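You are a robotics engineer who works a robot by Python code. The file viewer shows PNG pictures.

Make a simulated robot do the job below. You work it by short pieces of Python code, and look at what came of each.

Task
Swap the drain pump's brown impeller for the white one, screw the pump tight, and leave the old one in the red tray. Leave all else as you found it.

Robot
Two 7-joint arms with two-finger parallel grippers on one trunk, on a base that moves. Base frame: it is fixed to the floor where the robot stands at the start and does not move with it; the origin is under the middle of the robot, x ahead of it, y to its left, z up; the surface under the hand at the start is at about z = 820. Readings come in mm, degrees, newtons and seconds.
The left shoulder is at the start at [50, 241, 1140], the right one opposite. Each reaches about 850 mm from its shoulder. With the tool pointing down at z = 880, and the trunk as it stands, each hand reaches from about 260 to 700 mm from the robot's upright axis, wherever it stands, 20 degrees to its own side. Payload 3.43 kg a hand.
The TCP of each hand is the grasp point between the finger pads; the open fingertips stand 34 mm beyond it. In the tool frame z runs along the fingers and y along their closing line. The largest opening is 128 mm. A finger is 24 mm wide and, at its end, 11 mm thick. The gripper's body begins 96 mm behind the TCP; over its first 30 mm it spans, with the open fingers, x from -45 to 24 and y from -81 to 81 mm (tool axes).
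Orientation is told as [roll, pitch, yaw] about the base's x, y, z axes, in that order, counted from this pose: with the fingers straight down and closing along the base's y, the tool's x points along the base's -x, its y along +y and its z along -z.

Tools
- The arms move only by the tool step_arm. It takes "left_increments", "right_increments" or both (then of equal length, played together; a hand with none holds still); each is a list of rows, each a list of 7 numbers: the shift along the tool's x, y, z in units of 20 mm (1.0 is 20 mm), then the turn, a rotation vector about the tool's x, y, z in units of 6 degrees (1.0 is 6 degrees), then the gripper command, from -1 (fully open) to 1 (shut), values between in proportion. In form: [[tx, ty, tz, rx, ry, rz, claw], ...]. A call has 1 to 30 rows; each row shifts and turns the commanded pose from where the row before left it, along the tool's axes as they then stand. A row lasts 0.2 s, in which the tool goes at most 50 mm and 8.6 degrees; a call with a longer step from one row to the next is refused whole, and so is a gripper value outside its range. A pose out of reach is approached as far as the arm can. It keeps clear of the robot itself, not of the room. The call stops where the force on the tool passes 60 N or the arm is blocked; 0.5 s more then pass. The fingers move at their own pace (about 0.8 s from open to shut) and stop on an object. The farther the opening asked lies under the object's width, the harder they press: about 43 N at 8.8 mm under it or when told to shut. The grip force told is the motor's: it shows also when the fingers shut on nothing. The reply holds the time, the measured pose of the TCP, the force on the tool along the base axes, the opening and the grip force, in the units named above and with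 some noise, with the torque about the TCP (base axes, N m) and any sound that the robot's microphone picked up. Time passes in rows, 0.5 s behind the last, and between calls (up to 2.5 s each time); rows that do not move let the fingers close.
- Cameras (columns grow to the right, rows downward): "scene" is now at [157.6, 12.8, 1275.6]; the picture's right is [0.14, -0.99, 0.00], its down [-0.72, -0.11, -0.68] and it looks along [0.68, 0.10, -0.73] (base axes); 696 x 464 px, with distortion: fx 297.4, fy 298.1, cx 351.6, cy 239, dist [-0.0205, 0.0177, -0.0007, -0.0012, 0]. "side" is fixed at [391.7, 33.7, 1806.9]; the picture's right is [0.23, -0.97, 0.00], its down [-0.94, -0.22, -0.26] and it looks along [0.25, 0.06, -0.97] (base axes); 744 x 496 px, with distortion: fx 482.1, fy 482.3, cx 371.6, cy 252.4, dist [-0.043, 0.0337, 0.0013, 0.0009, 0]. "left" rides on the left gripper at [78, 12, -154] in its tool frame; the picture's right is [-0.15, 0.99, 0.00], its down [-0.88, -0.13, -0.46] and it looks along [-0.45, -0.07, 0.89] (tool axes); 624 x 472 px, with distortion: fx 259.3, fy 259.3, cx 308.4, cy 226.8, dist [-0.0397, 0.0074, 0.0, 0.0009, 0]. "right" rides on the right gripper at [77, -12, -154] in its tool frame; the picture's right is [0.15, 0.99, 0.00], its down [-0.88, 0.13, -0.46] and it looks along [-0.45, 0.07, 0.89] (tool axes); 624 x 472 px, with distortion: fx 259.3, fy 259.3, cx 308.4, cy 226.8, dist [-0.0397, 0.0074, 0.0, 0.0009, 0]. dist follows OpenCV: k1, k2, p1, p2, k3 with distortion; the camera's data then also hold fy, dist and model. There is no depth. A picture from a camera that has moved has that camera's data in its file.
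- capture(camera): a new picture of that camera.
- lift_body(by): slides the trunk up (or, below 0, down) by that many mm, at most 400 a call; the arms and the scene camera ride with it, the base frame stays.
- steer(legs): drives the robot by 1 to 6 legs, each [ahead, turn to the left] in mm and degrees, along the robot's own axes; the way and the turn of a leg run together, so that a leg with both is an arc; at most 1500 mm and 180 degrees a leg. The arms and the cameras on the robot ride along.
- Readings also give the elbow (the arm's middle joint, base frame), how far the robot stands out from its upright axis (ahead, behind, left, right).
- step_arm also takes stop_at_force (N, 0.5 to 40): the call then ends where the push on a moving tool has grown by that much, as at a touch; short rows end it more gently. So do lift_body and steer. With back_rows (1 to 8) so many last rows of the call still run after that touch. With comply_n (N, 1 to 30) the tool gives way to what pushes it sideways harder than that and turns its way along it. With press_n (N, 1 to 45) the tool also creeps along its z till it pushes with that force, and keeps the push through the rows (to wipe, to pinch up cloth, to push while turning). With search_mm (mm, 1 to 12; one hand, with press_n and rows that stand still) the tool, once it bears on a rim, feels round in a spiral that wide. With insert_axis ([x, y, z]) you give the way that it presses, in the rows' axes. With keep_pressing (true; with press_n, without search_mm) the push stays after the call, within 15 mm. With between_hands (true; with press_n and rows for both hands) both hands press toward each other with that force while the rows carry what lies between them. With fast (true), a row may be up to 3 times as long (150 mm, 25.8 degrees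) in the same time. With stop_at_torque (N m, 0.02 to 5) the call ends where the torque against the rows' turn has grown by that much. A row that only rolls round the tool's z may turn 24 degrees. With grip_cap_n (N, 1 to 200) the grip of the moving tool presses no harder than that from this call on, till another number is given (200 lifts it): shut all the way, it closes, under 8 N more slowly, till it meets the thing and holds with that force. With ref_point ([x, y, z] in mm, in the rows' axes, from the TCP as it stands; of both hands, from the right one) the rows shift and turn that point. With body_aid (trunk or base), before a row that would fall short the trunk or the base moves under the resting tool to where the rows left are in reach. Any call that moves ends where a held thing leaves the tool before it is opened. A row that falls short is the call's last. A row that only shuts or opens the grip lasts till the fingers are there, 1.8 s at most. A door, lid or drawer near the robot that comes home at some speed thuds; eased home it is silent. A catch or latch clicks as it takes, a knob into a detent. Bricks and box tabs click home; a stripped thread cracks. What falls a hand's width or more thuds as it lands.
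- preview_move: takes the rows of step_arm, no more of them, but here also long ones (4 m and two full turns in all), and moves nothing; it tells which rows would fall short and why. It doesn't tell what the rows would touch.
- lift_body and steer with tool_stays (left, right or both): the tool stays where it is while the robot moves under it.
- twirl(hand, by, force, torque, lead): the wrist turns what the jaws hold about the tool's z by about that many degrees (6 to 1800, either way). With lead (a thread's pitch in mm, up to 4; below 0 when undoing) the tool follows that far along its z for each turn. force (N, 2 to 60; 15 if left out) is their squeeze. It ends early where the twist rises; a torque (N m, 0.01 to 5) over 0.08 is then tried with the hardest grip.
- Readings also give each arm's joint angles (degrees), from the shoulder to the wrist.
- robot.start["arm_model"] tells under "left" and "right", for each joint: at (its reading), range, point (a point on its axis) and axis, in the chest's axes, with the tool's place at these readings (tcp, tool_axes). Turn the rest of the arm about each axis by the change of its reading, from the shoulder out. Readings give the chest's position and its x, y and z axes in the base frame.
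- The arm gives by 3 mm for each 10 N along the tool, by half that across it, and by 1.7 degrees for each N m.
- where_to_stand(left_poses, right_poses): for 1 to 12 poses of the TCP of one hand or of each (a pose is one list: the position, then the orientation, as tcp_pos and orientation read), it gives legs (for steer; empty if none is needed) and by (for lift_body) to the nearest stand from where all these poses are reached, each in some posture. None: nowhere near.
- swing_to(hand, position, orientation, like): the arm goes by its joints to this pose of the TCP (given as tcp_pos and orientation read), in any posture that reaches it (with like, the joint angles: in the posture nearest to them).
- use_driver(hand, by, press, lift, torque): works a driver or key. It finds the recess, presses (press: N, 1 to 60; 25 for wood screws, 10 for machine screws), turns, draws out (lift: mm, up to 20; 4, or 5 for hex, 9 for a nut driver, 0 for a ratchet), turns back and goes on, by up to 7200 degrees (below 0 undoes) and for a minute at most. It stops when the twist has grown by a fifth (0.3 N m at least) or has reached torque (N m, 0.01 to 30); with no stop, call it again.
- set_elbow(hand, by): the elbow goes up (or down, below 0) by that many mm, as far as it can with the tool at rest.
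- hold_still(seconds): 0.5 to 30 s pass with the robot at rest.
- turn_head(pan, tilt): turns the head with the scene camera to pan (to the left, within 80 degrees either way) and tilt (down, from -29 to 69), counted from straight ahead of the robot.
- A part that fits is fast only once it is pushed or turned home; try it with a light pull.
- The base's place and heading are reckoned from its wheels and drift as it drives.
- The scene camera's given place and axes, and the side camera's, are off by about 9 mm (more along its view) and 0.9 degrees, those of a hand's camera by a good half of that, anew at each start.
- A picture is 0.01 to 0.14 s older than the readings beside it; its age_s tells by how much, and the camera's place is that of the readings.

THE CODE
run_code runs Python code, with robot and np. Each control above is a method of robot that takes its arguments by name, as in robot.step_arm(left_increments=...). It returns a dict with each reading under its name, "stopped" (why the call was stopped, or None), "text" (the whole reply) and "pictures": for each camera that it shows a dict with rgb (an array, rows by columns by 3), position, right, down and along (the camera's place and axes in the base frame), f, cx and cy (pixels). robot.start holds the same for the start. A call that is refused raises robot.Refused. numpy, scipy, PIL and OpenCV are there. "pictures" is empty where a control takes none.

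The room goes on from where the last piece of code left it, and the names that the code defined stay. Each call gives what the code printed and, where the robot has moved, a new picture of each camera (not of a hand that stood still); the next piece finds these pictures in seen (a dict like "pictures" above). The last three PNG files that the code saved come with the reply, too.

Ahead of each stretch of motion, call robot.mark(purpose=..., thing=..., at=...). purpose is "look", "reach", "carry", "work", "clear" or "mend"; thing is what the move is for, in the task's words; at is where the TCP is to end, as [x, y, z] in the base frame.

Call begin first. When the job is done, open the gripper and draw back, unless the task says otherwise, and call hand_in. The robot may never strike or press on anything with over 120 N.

Request:
begin()

```text
The code runs in /workdir/runs/start0.
clock: 0.0
left_tcp_pos: [338.7, 155.1, 1075.7]
left_orientation: [0.0, 0.2, 0.0]
left_force: [-0.2, -0.8, 0.1]
left_ft_torque: [0.01, 0.0, -0.05]
left_grip_width: 127.9
left_finger_force: 0.0
left_joint angles: [116.7, 43.3, -85.5, 118.4, 118.4, -100.2, 78.5]
left_elbow: [262.2, 439.3, 1246.1]
right_tcp_pos: [421.6, -127.3, 1097.9]
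right_orientation: [0.0, 0.0, -0.1]
right_force: [-0.4, -0.5, -0.1]
right_ft_torque: [0.01, 0.03, -0.01]
right_grip_width: 127.9
right_finger_force: 0.1
right_joint angles: [107.5, 31.2, -76.8, 96.9, -71.4, 109.6, -109.3]
right_elbow: [310.0, -383.5, 1228.8]
trunk travel left (down, up): [-311.0, 90.0]
robot x, y, heading: [1.5, -3.4, -0.0]
stands out: [467.0, 280.0, 500.0, 451.0]
chest position: [-0.7, -0.4, 1139.5]
chest axes: [[1.0, 0.0, 0.0], [0.0, 1.0, 0.0], [0.0, 0.0, 1.0]]
head pan, tilt: [8.3, 46.8]
at 0 s; pictures: scene, right, left, side
```

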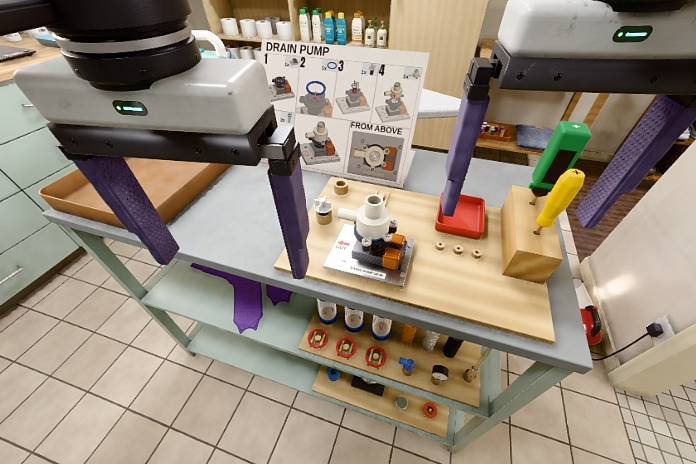

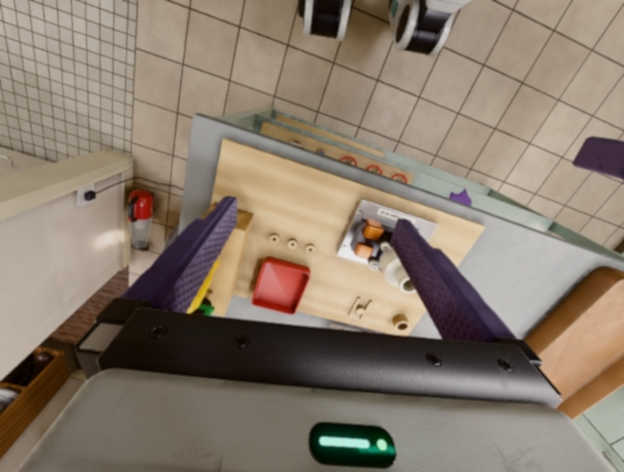

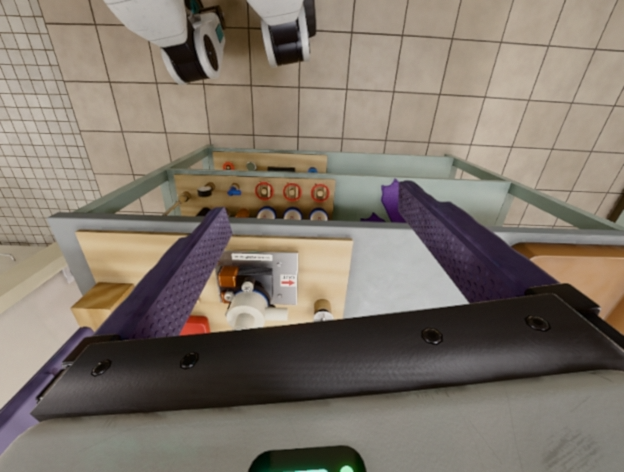

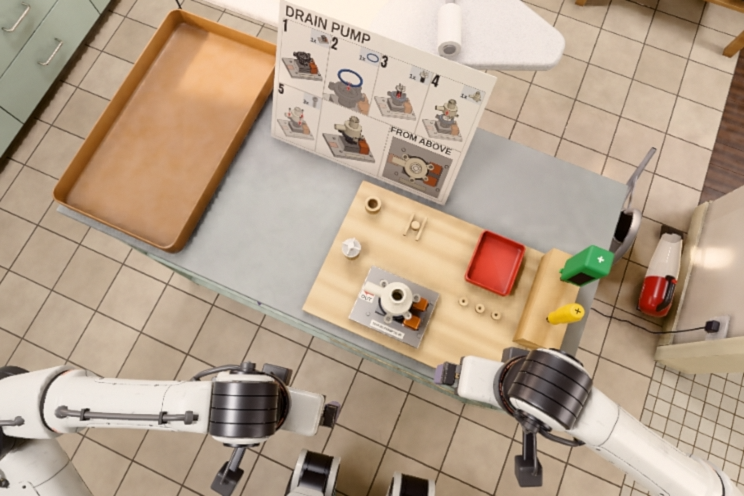

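```python
from PIL import Image
import cv2
S=robot.start
print(S.keys())
P=S['pictures']
for k,v in P.items():
    print(k,{a:(b if a!='rgb' else b.shape) for a,b in v.items()})
def crop(p,box,s,name):
    im=Image.fromarray(p['rgb'] if isinstance(p,dict) else p).crop(box)
    im=im.resize((int(im.width*s),int(im.height*s)),Image.LANCZOS); im.save(name)
crop(P['side'],(260,0,510,210),5,'a.png')
crop(P['side'],(300,170,630,380),4,'b.png')
crop(P['scene'],(250,30,450,300),5,'c.png')
print(S['arm_model'])
```

```text
dict_keys(['stopped', 'text', 'clock', 'left_tcp_pos', 'left_orientation', 'left_force', 'left_ft_torque', 'left_grip_width', 'left_finger_force', 'left_joint angles', 'left_elbow', 'right_tcp_pos', 'right_orientation', 'right_force', 'right_ft_torque', 'right_grip_width', 'right_finger_force', 'right_joint angles', 'right_elbow', 'trunk travel left (down, up)', 'robot x, y, heading', 'stands out', 'chest position', 'chest axes', 'head pan, tilt', 'pictures', 'arm_model'])
scene {'position': array([ 157.6,   12.8, 1275.6]), 'right': array([ 0.1445, -0.9895,  0.    ]), 'down': array([-0.721 , -0.1053, -0.6848]), 'along': array([ 0.6777,  0.0989, -0.7287]), 'f': 297.4, 'cx': 351.6, 'cy': 239.0, 'fy': 298.1, 'dist': array([-0.0205,  0.0177, -0.0007, -0.0012,  0.    ]), 'model': 'radial', 'age_s': 0.021, 'rgb': (464, 696, 3)}
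right {'position': array([ 343.3, -135.6, 1251.9]), 'right': array([-1.442e-01,  9.896e-01, -1.000e-04]), 'down': array([0.8811, 0.1284, 0.4552]), 'along': array([ 0.4505,  0.0656, -0.8904]), 'f': 259.3, 'cx': 308.4, 'cy': 226.8, 'fy': 259.3, 'dist': array([-0.0397,  0.0074,  0.    ,  0.0009,  0.    ]), 'model': 'radial', 'age_s': 0.048, 'rgb': (472, 624, 3)}
left {'position': array([ 261.1,  165.7, 1228.4]), 'right': array([1.456e-01, 9.894e-01, 1.000e-04]), 'down': array([ 0.8815, -0.1298,  0.4541]), 'along': array([ 0.4493, -0.066 , -0.8909]), 'f': 259.3, 'cx': 308.4, 'cy': 226.8, 'fy': 259.3, 'dist': array([-0.0397,  0.0074,  0.    ,  0.0009,  0.    ]), 'model': 'radial', 'age_s': 0.018, 'rgb': (472, 624, 3)}
side {'position': array([ 391.7,   33.7, 1806.9]), 'right': array([ 0.2275, -0.9738,  0.    ]), 'down': array([-0.9407, -0.2198, -0.2583]), 'along': array([ 0.2515,  0.0588, -0.9661]), 'f': 482.1, 'cx': 371.6, 'cy': 252.4, 'fy': 482.3, 'dist': array([-0.043 ,  0.0337,  0.0013,  0.0009,  0.    ]), 'model': 'radial', 'age_s': 0.037, 'rgb': (496, 744, 3)}
{'left': {'at': [116.73, 43.29, -85.46, 118.39, 118.38, -100.19, 78.48], 'range': [[-66.0, 170.0], [-23.0, 147.0], [-147.0, 147.0], [2.0, 144.0], [-164.0, 164.0], [-115.0, 115.0], [-172.0, 172.0]], 'point': [[50.0, 176.8, 0.0], [50.0, 241.2, 0.0], [110.5, 304.9, 30.4], [263.0, 439.2, 109.0], [298.8, 351.8, 135.4], [339.0, 155.1, 171.5], [338.9, 155.1, 116.5]], 'axis': [[0.0, -1.0, 0.0], [-0.4497, 0.0, 0.8932], [-0.6501, -0.6857, -0.3274], [0.4968, -0.0577, -0.8659], [-0.1967, 0.9643, -0.1771], [-0.9798, -0.1999, 0.0001], [0.0, 0.0002, 1.0]], 'slides': [False, False, False, False, False, False, False], 'tcp': [338.9, 155.0, -64.5], 'tool_axes': [[-1.0, -0.0002, 0.0], [-0.0002, 1.0, -0.0002], [0.0, -0.0002, -1.0]]},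 'right': {'at': [107.55, 31.22, -76.78, 96.86, -71.4, 109.64, -109.29], 'range': [[-66.0, 170.0], [-23.0, 147.0], [-147.0, 147.0], [2.0, 144.0], [-164.0, 164.0], [-115.0, 115.0], [-172.0, 172.0]], 'point': [[50.0, -176.7, 0.0], [50.0, -241.1, 0.0], [125.8, -289.4, 24.0], [311.0, -385.2, 87.3], [358.1, -308.2, 125.6], [421.8, -126.9, 194.3], [421.8, -126.9, 139.3]], 'axis': [[0.0, -1.0, 0.0], [0.3015, 0.0, -0.9535], [0.8154, -0.5183, 0.2578], [-0.4065, -0.1955, 0.8925], [0.3119, 0.8885, 0.3367], [-0.9436, 0.3312, 0.0001], [0.0001, 0.0006, -1.0]], 'slides': [False, False, False, False, False, False, False], 'tcp': [421.8, -126.8, -41.7], 'tool_axes': [[-1.0, 0.001, -0.0001], [0.001, 1.0, 0.0006], [0.0001, 0.0006, -1.0]]}}
at 0 s; pictures: a.png, b.png, c.png
```

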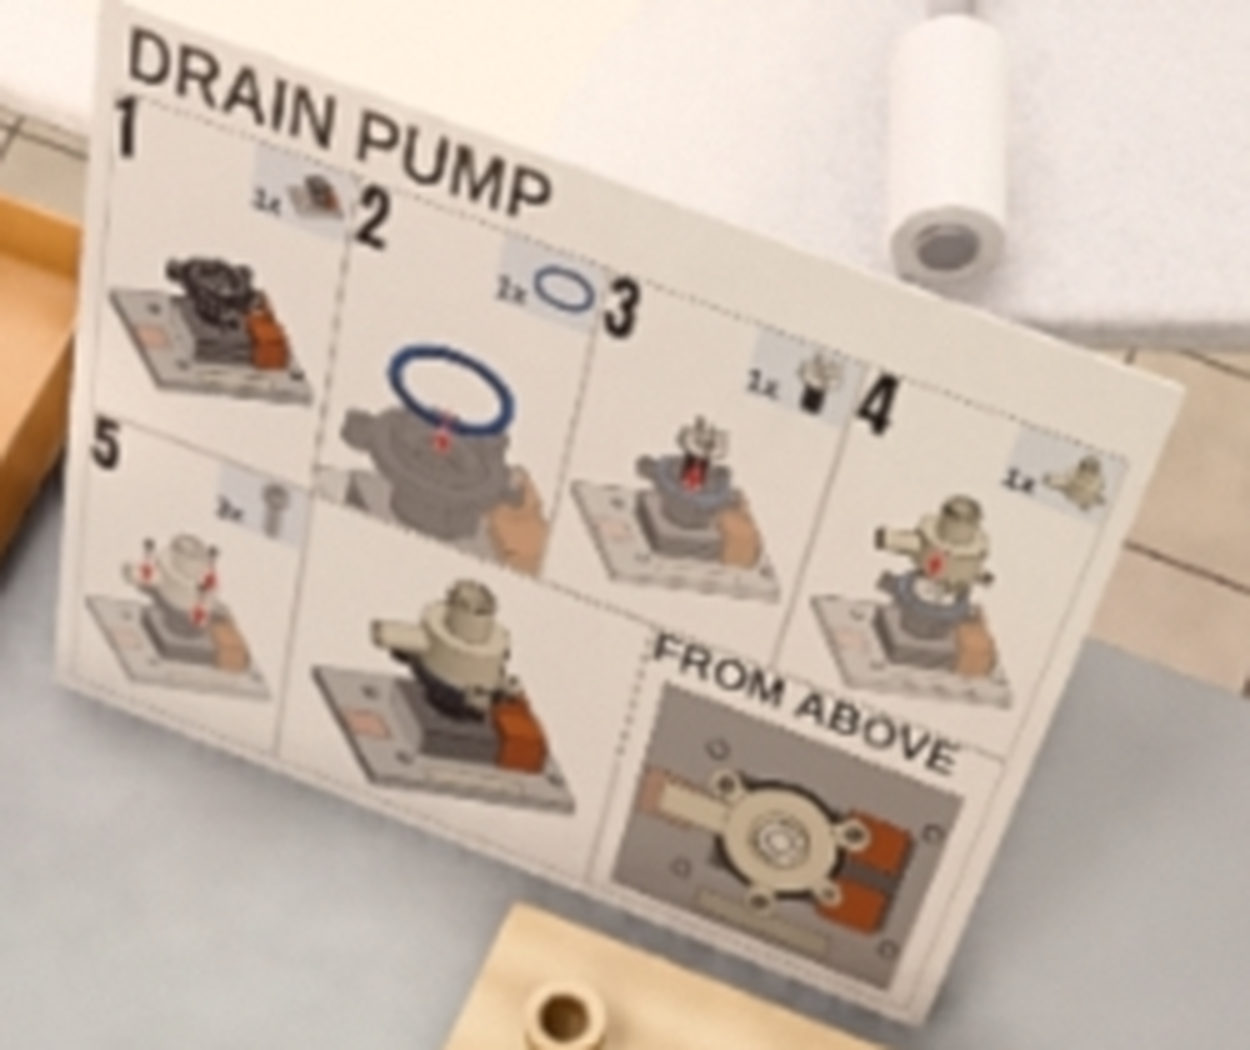

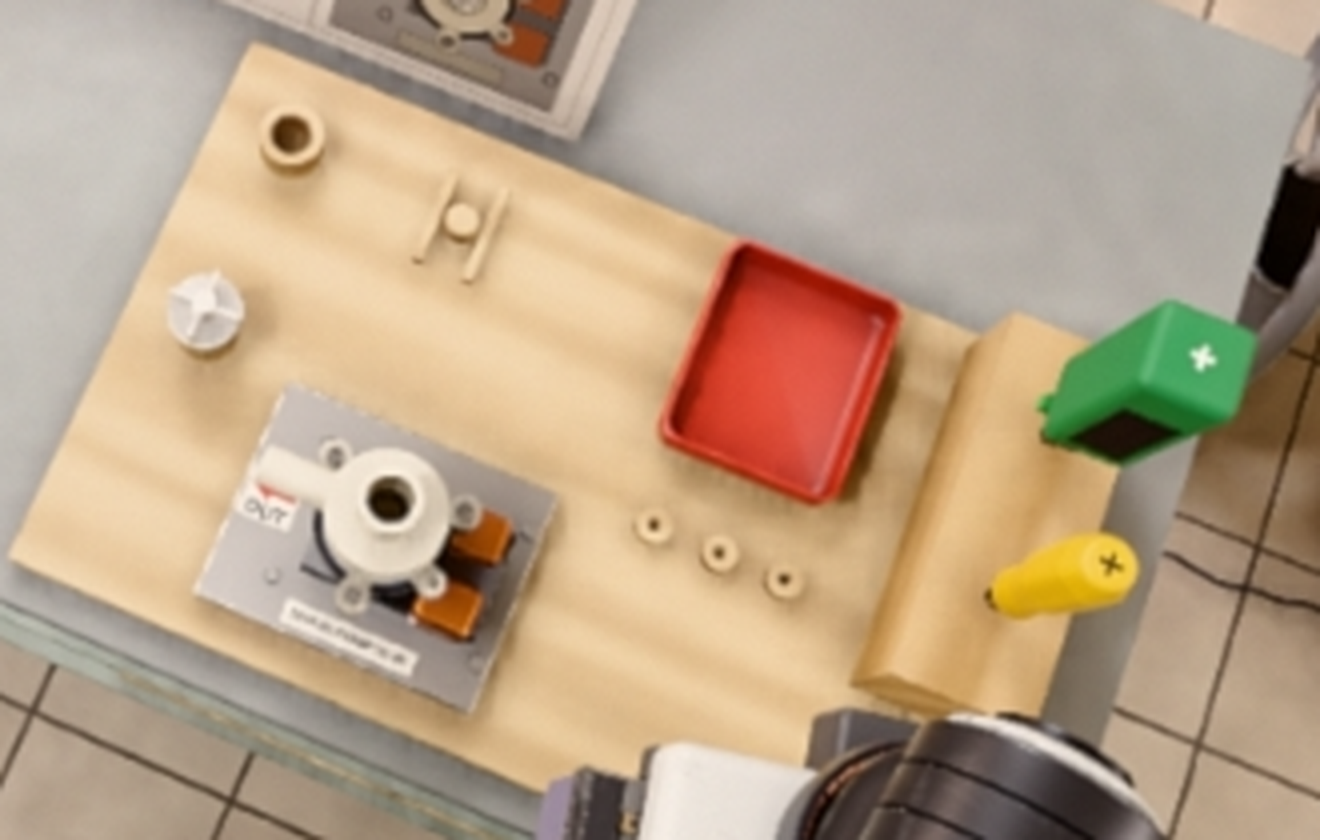

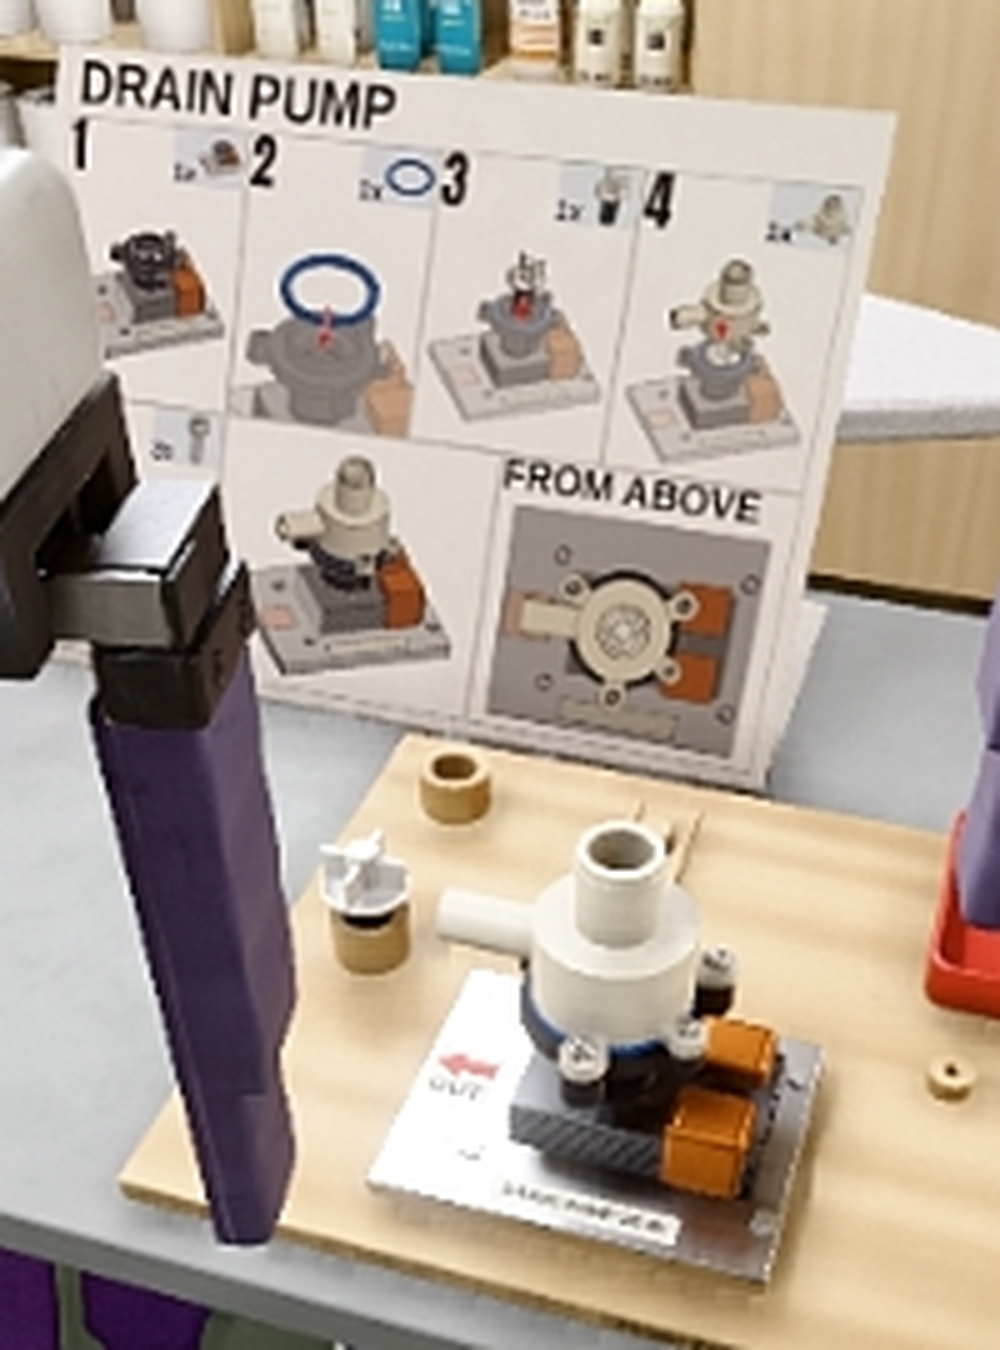

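```python
def cap(cam,n=6):
    ps=[robot.capture(camera=cam) for i in range(n)]
    p=dict(ps[-1]['pictures'][cam])
    p['rgb']=np.clip(np.mean([q['pictures'][cam]['rgb'].astype(float) for q in ps],0)+.5,0,255).astype(np.uint8)
    for k in ['position','right','down','along']:
        p[k]=np.mean([q['pictures'][cam][k] for q in ps],0)
    global lastcap; lastcap=ps[-1]
    return p
A0={c:cap(c) for c in ['scene','side','left','right']}
print(lastcap['text'])
crop(A0['scene'],(480,105,620,295),6,'a.png')
crop(A0['side'],(500,230,630,360),8,'b.png')
crop(A0['right'],(180,170,450,350),5,'c.png')
```

```text
taken
at 0 s; pictures: a.png, b.png, c.png
```

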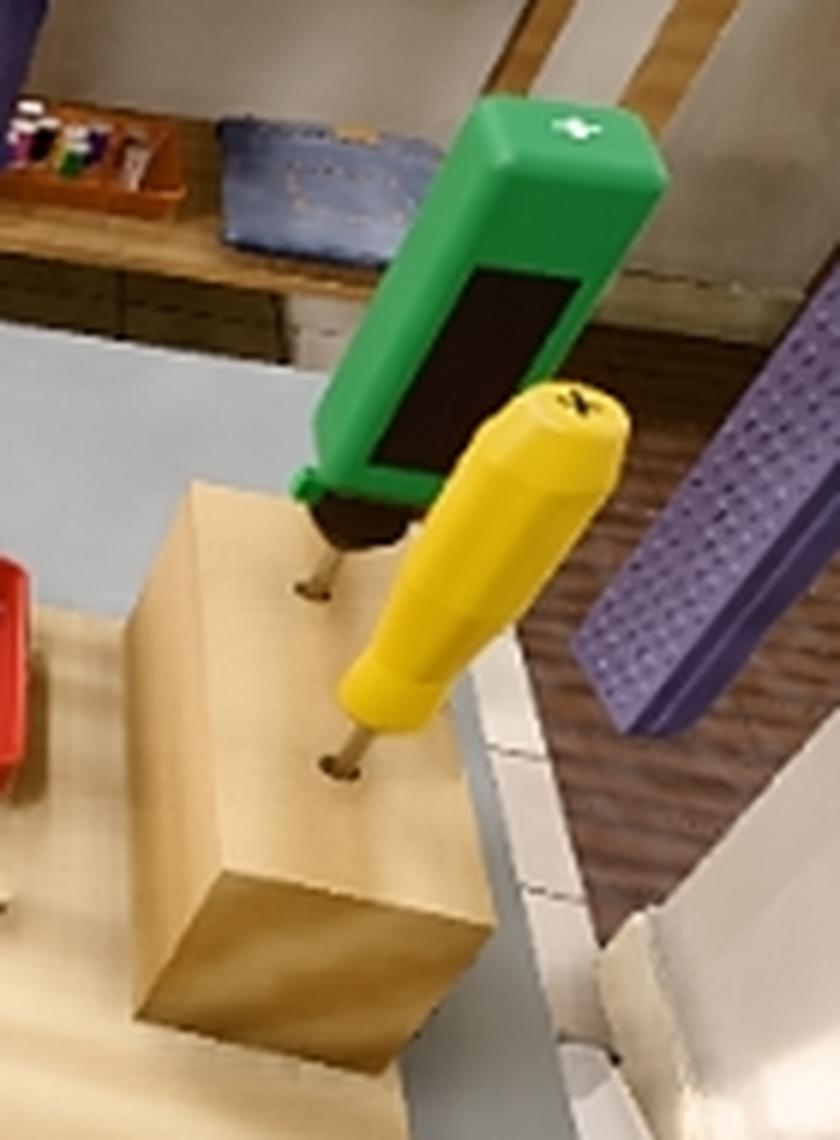

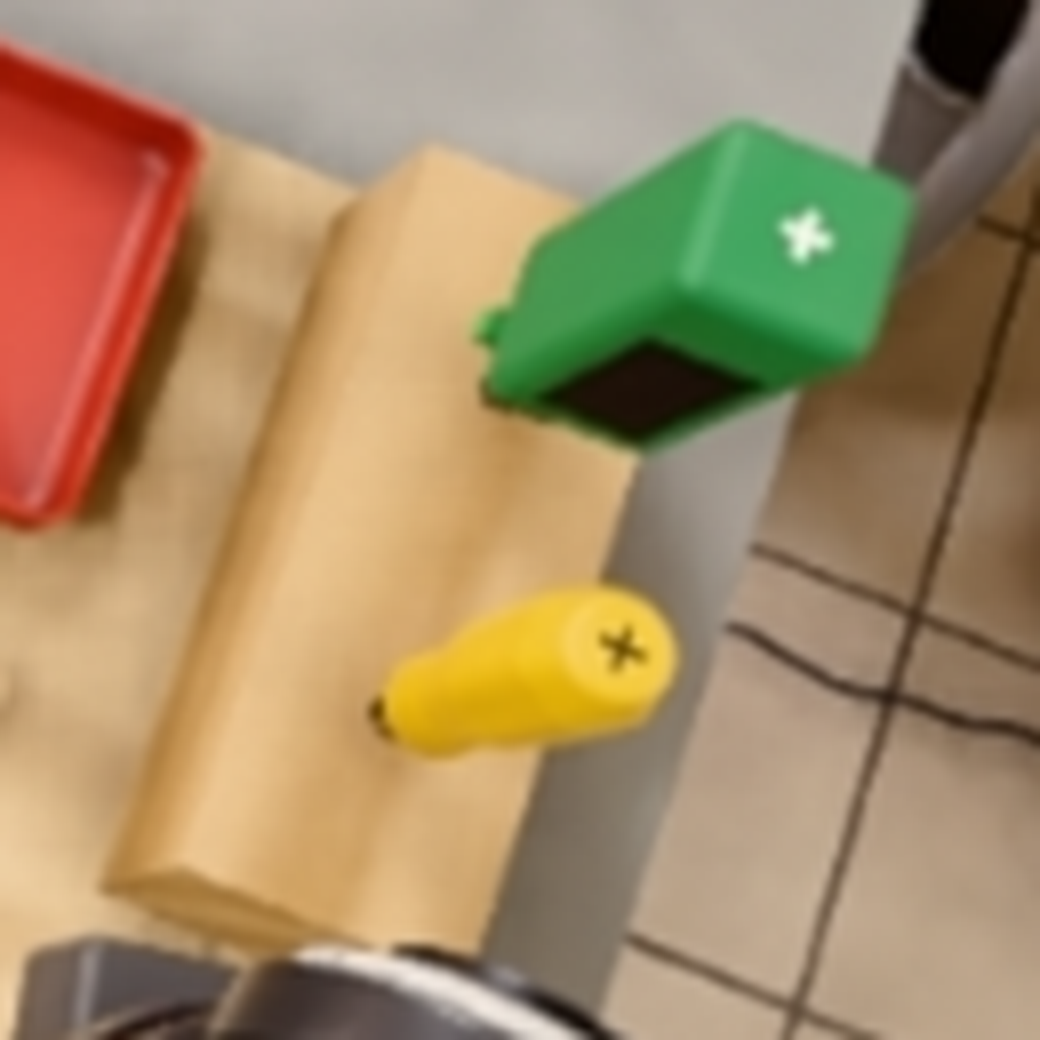

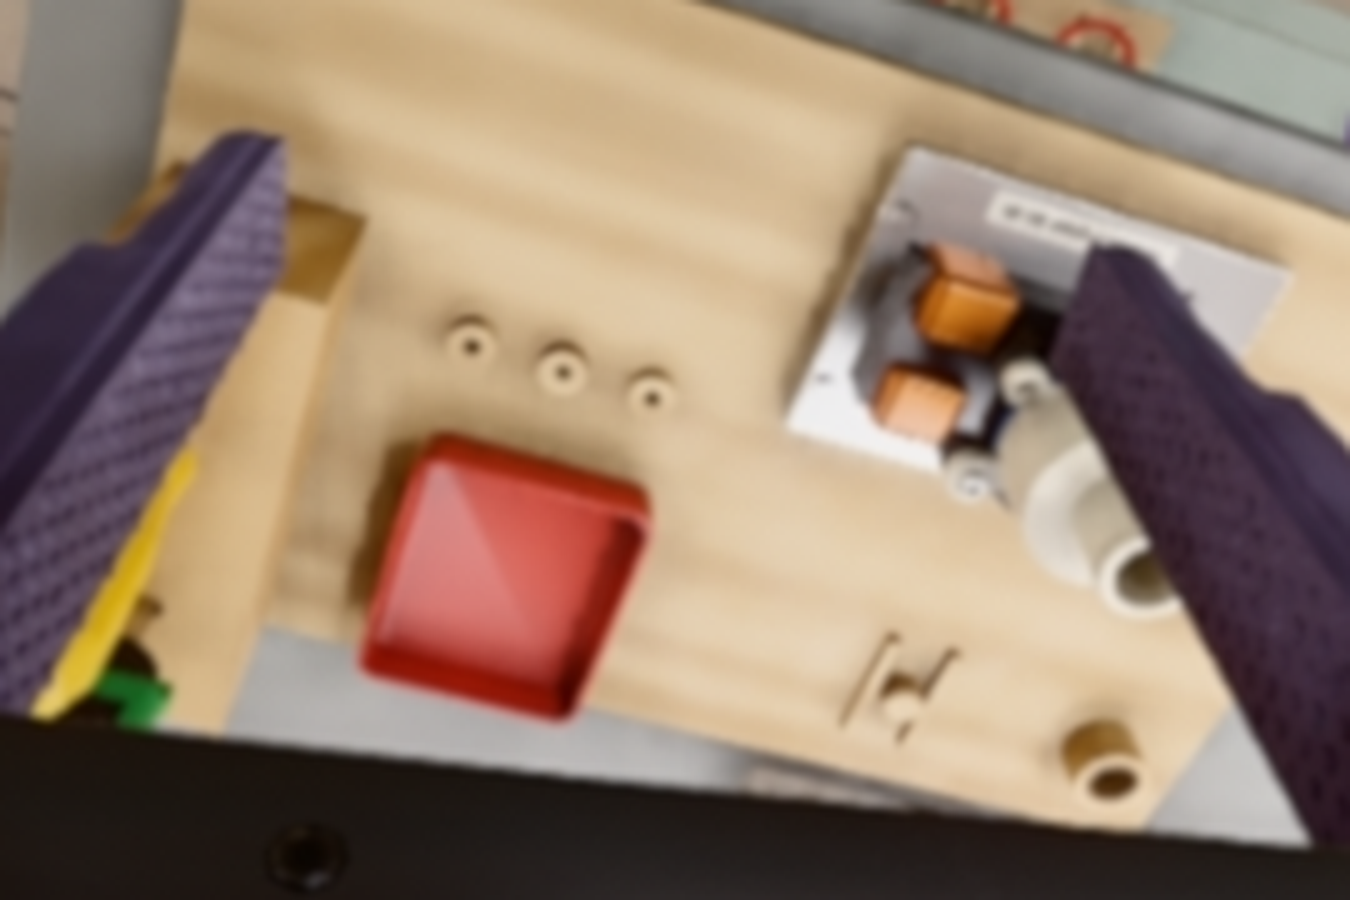

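```python
from scipy.spatial.transform import Rotation as Rot
from scipy.optimize import least_squares
from PIL import ImageDraw
np.set_printoptions(precision=2,suppress=True,linewidth=160)
def Kof(p): return np.array([[p['f'],0,p['cx']],[0,p['fy'],p['cy']],[0,0,1.]])
def Rof(p):
    M=np.array([p['right'],p['down'],p['along']]).T
    u,s,vt=np.linalg.svd(M); return u@vt
def proj(p,X,R=None,C=None):
    R=Rof(p) if R is None else R; C=p['position'] if C is None else C
    X=np.atleast_2d(np.array(X,float)); Y=(X-C)@R
    x=Y[:,0]/Y[:,2]; y=Y[:,1]/Y[:,2]; k1,k2,p1,p2,k3=p['dist']; r2=x*x+y*y
    d=1+k1*r2+k2*r2*r2+k3*r2**3
    xd=x*d+2*p1*x*y+p2*(r2+2*x*x); yd=y*d+p1*(r2+2*y*y)+2*p2*x*y
    return np.c_[p['f']*xd+p['cx'],p['fy']*yd+p['cy']]
def ray(p,uv):
    n=cv2.undistortPoints(np.array([[uv]],float),Kof(p),np.array(p['dist'],float))[0,0]
    d=Rof(p)@np.array([n[0],n[1],1.]); return np.array(p['position'],float),d/np.linalg.norm(d)
def onz(p,uv,z):
    c,d=ray(p,uv); return c+d*(z-c[2])/d[2]
def tri(obs):
    A=np.zeros((3,3)); b=np.zeros(3)
    for p,uv in obs:
        c,d=ray(p,uv); M=np.eye(3)-np.outer(d,d); A+=M; b+=M@c
    X=np.linalg.solve(A,b)
    X=least_squares(lambda X:np.concatenate([proj(p,X)[0]-uv for p,uv in obs]),X).x
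    return X,[np.round(proj(p,X)[0]-uv,1) for p,uv in obs]
def gcrop(p,box,s,name,pts=None,step=10,lines=None,gamma=1.0):
    a=p['rgb'] if isinstance(p,dict) else p
    if gamma!=1: a=(255*(a/255.)**gamma).astype(np.uint8)
    im=Image.fromarray(a).crop(box)
    im=im.resize((int(im.width*s),int(im.height*s)),Image.BICUBIC)
    d=ImageDraw.Draw(im)
    f=lambda u,v:((u-box[0]+.5)*s,(v-box[1]+.5)*s)
    for u in range((box[0]//step+1)*step,box[2],step):
        X,_=f(u,0); d.line([(X,0),(X,8)],fill=(0,255,255)); d.text((X+2,8),str(u),fill=(0,120,255))
        for v in range((box[1]//step+1)*step,box[3],step):
            X,Y=f(u,v); d.rectangle([X-.6,Y-.6,X+.6,Y+.6],fill=(0,200,255))
    for v in range((box[1]//step+1)*step,box[3],step):
        _,Y=f(0,v); d.line([(0,Y),(8,Y)],fill=(0,255,255)); d.text((10,Y-5),str(v),fill=(0,120,255))
    if pts is not None:
        for u,v in pts:
            X,Y=f(u,v); d.line([(X-5,Y),(X+5,Y)],fill=(255,0,255)); d.line([(X,Y-5),(X,Y+5)],fill=(255,0,255))
    if lines is not None:
        for L in lines: d.line([f(u,v) for u,v in L],fill=(255,0,0))
    if name: im.save(name)
    return im
gcrop(A0['scene'],(300,170,430,295),9,'a.png')
gcrop(A0['side'],(330,230,450,355),9,'b.png')
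gcrop(A0['left'],(205,235,355,340),8,'c.png')
```

```text
at 0 s; pictures: a.png, b.png, c.png
```

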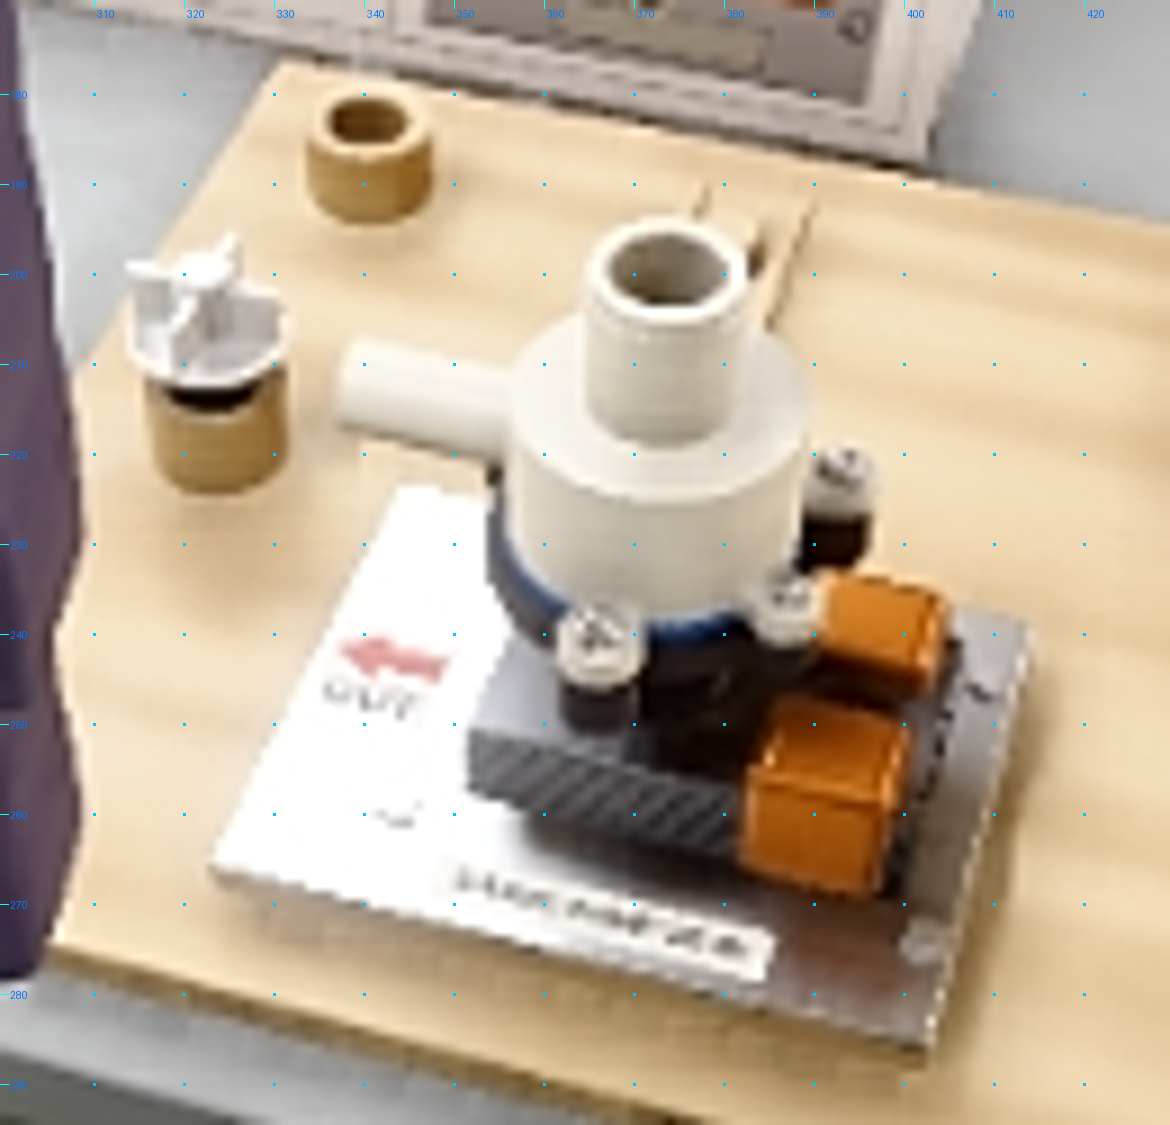

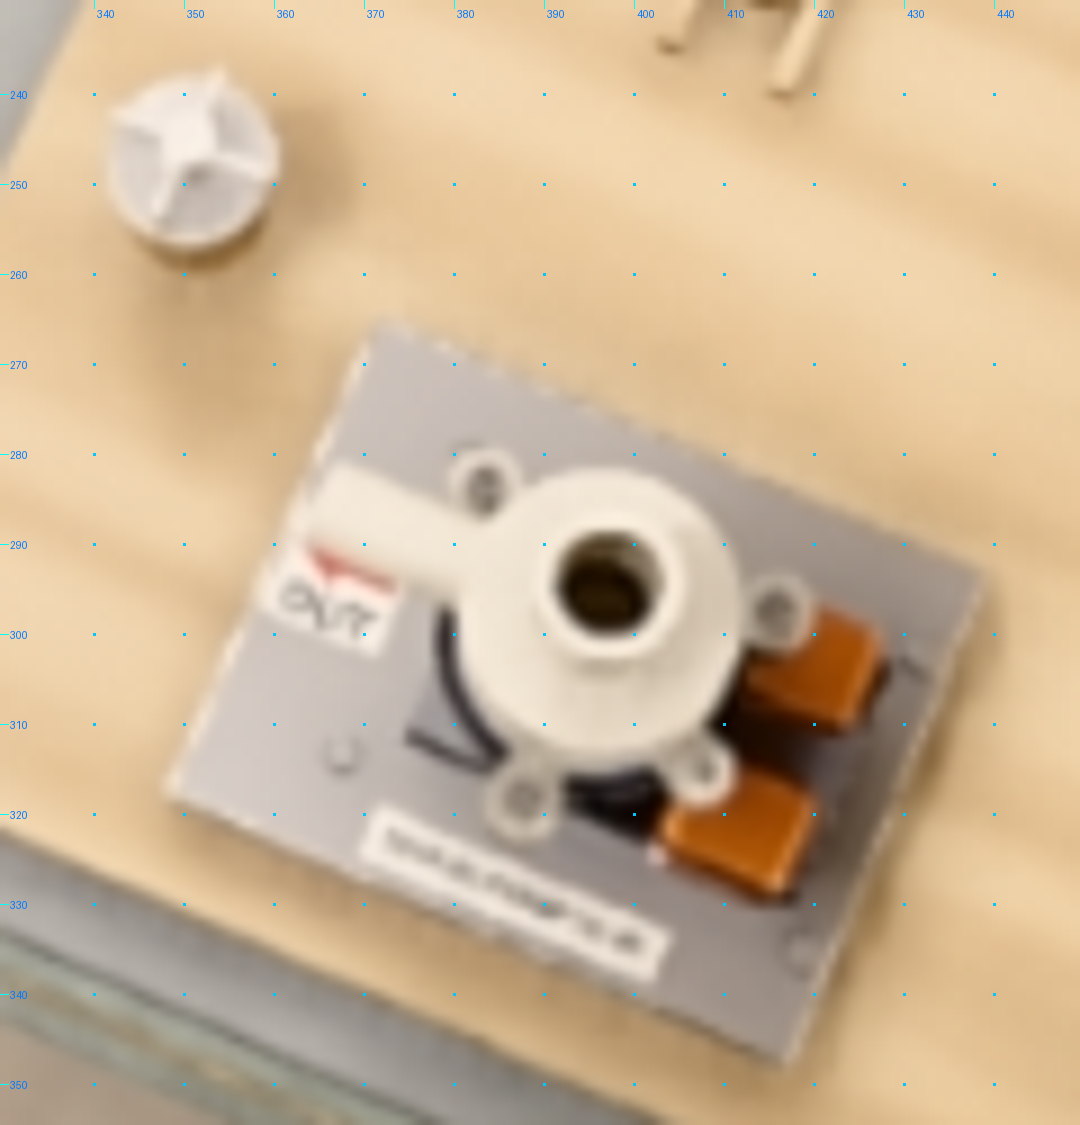

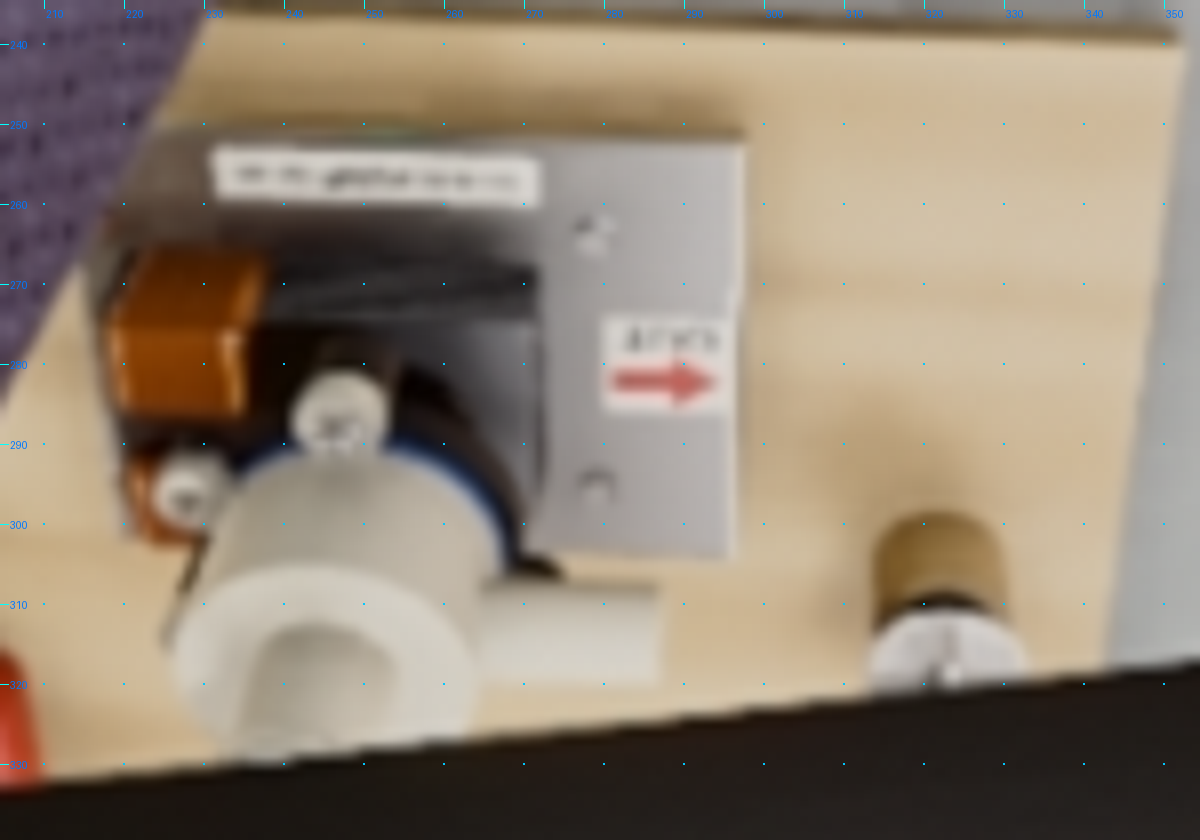

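```python
gcrop(A0['scene'],(425,110,605,295),6.5,'a.png')
gcrop(A0['side'],(450,220,625,360),7,'b.png')
gcrop(A0['right'],(245,190,445,345),7,'c.png')
```

```text
at 0 s; pictures: a.png, b.png, c.png
```

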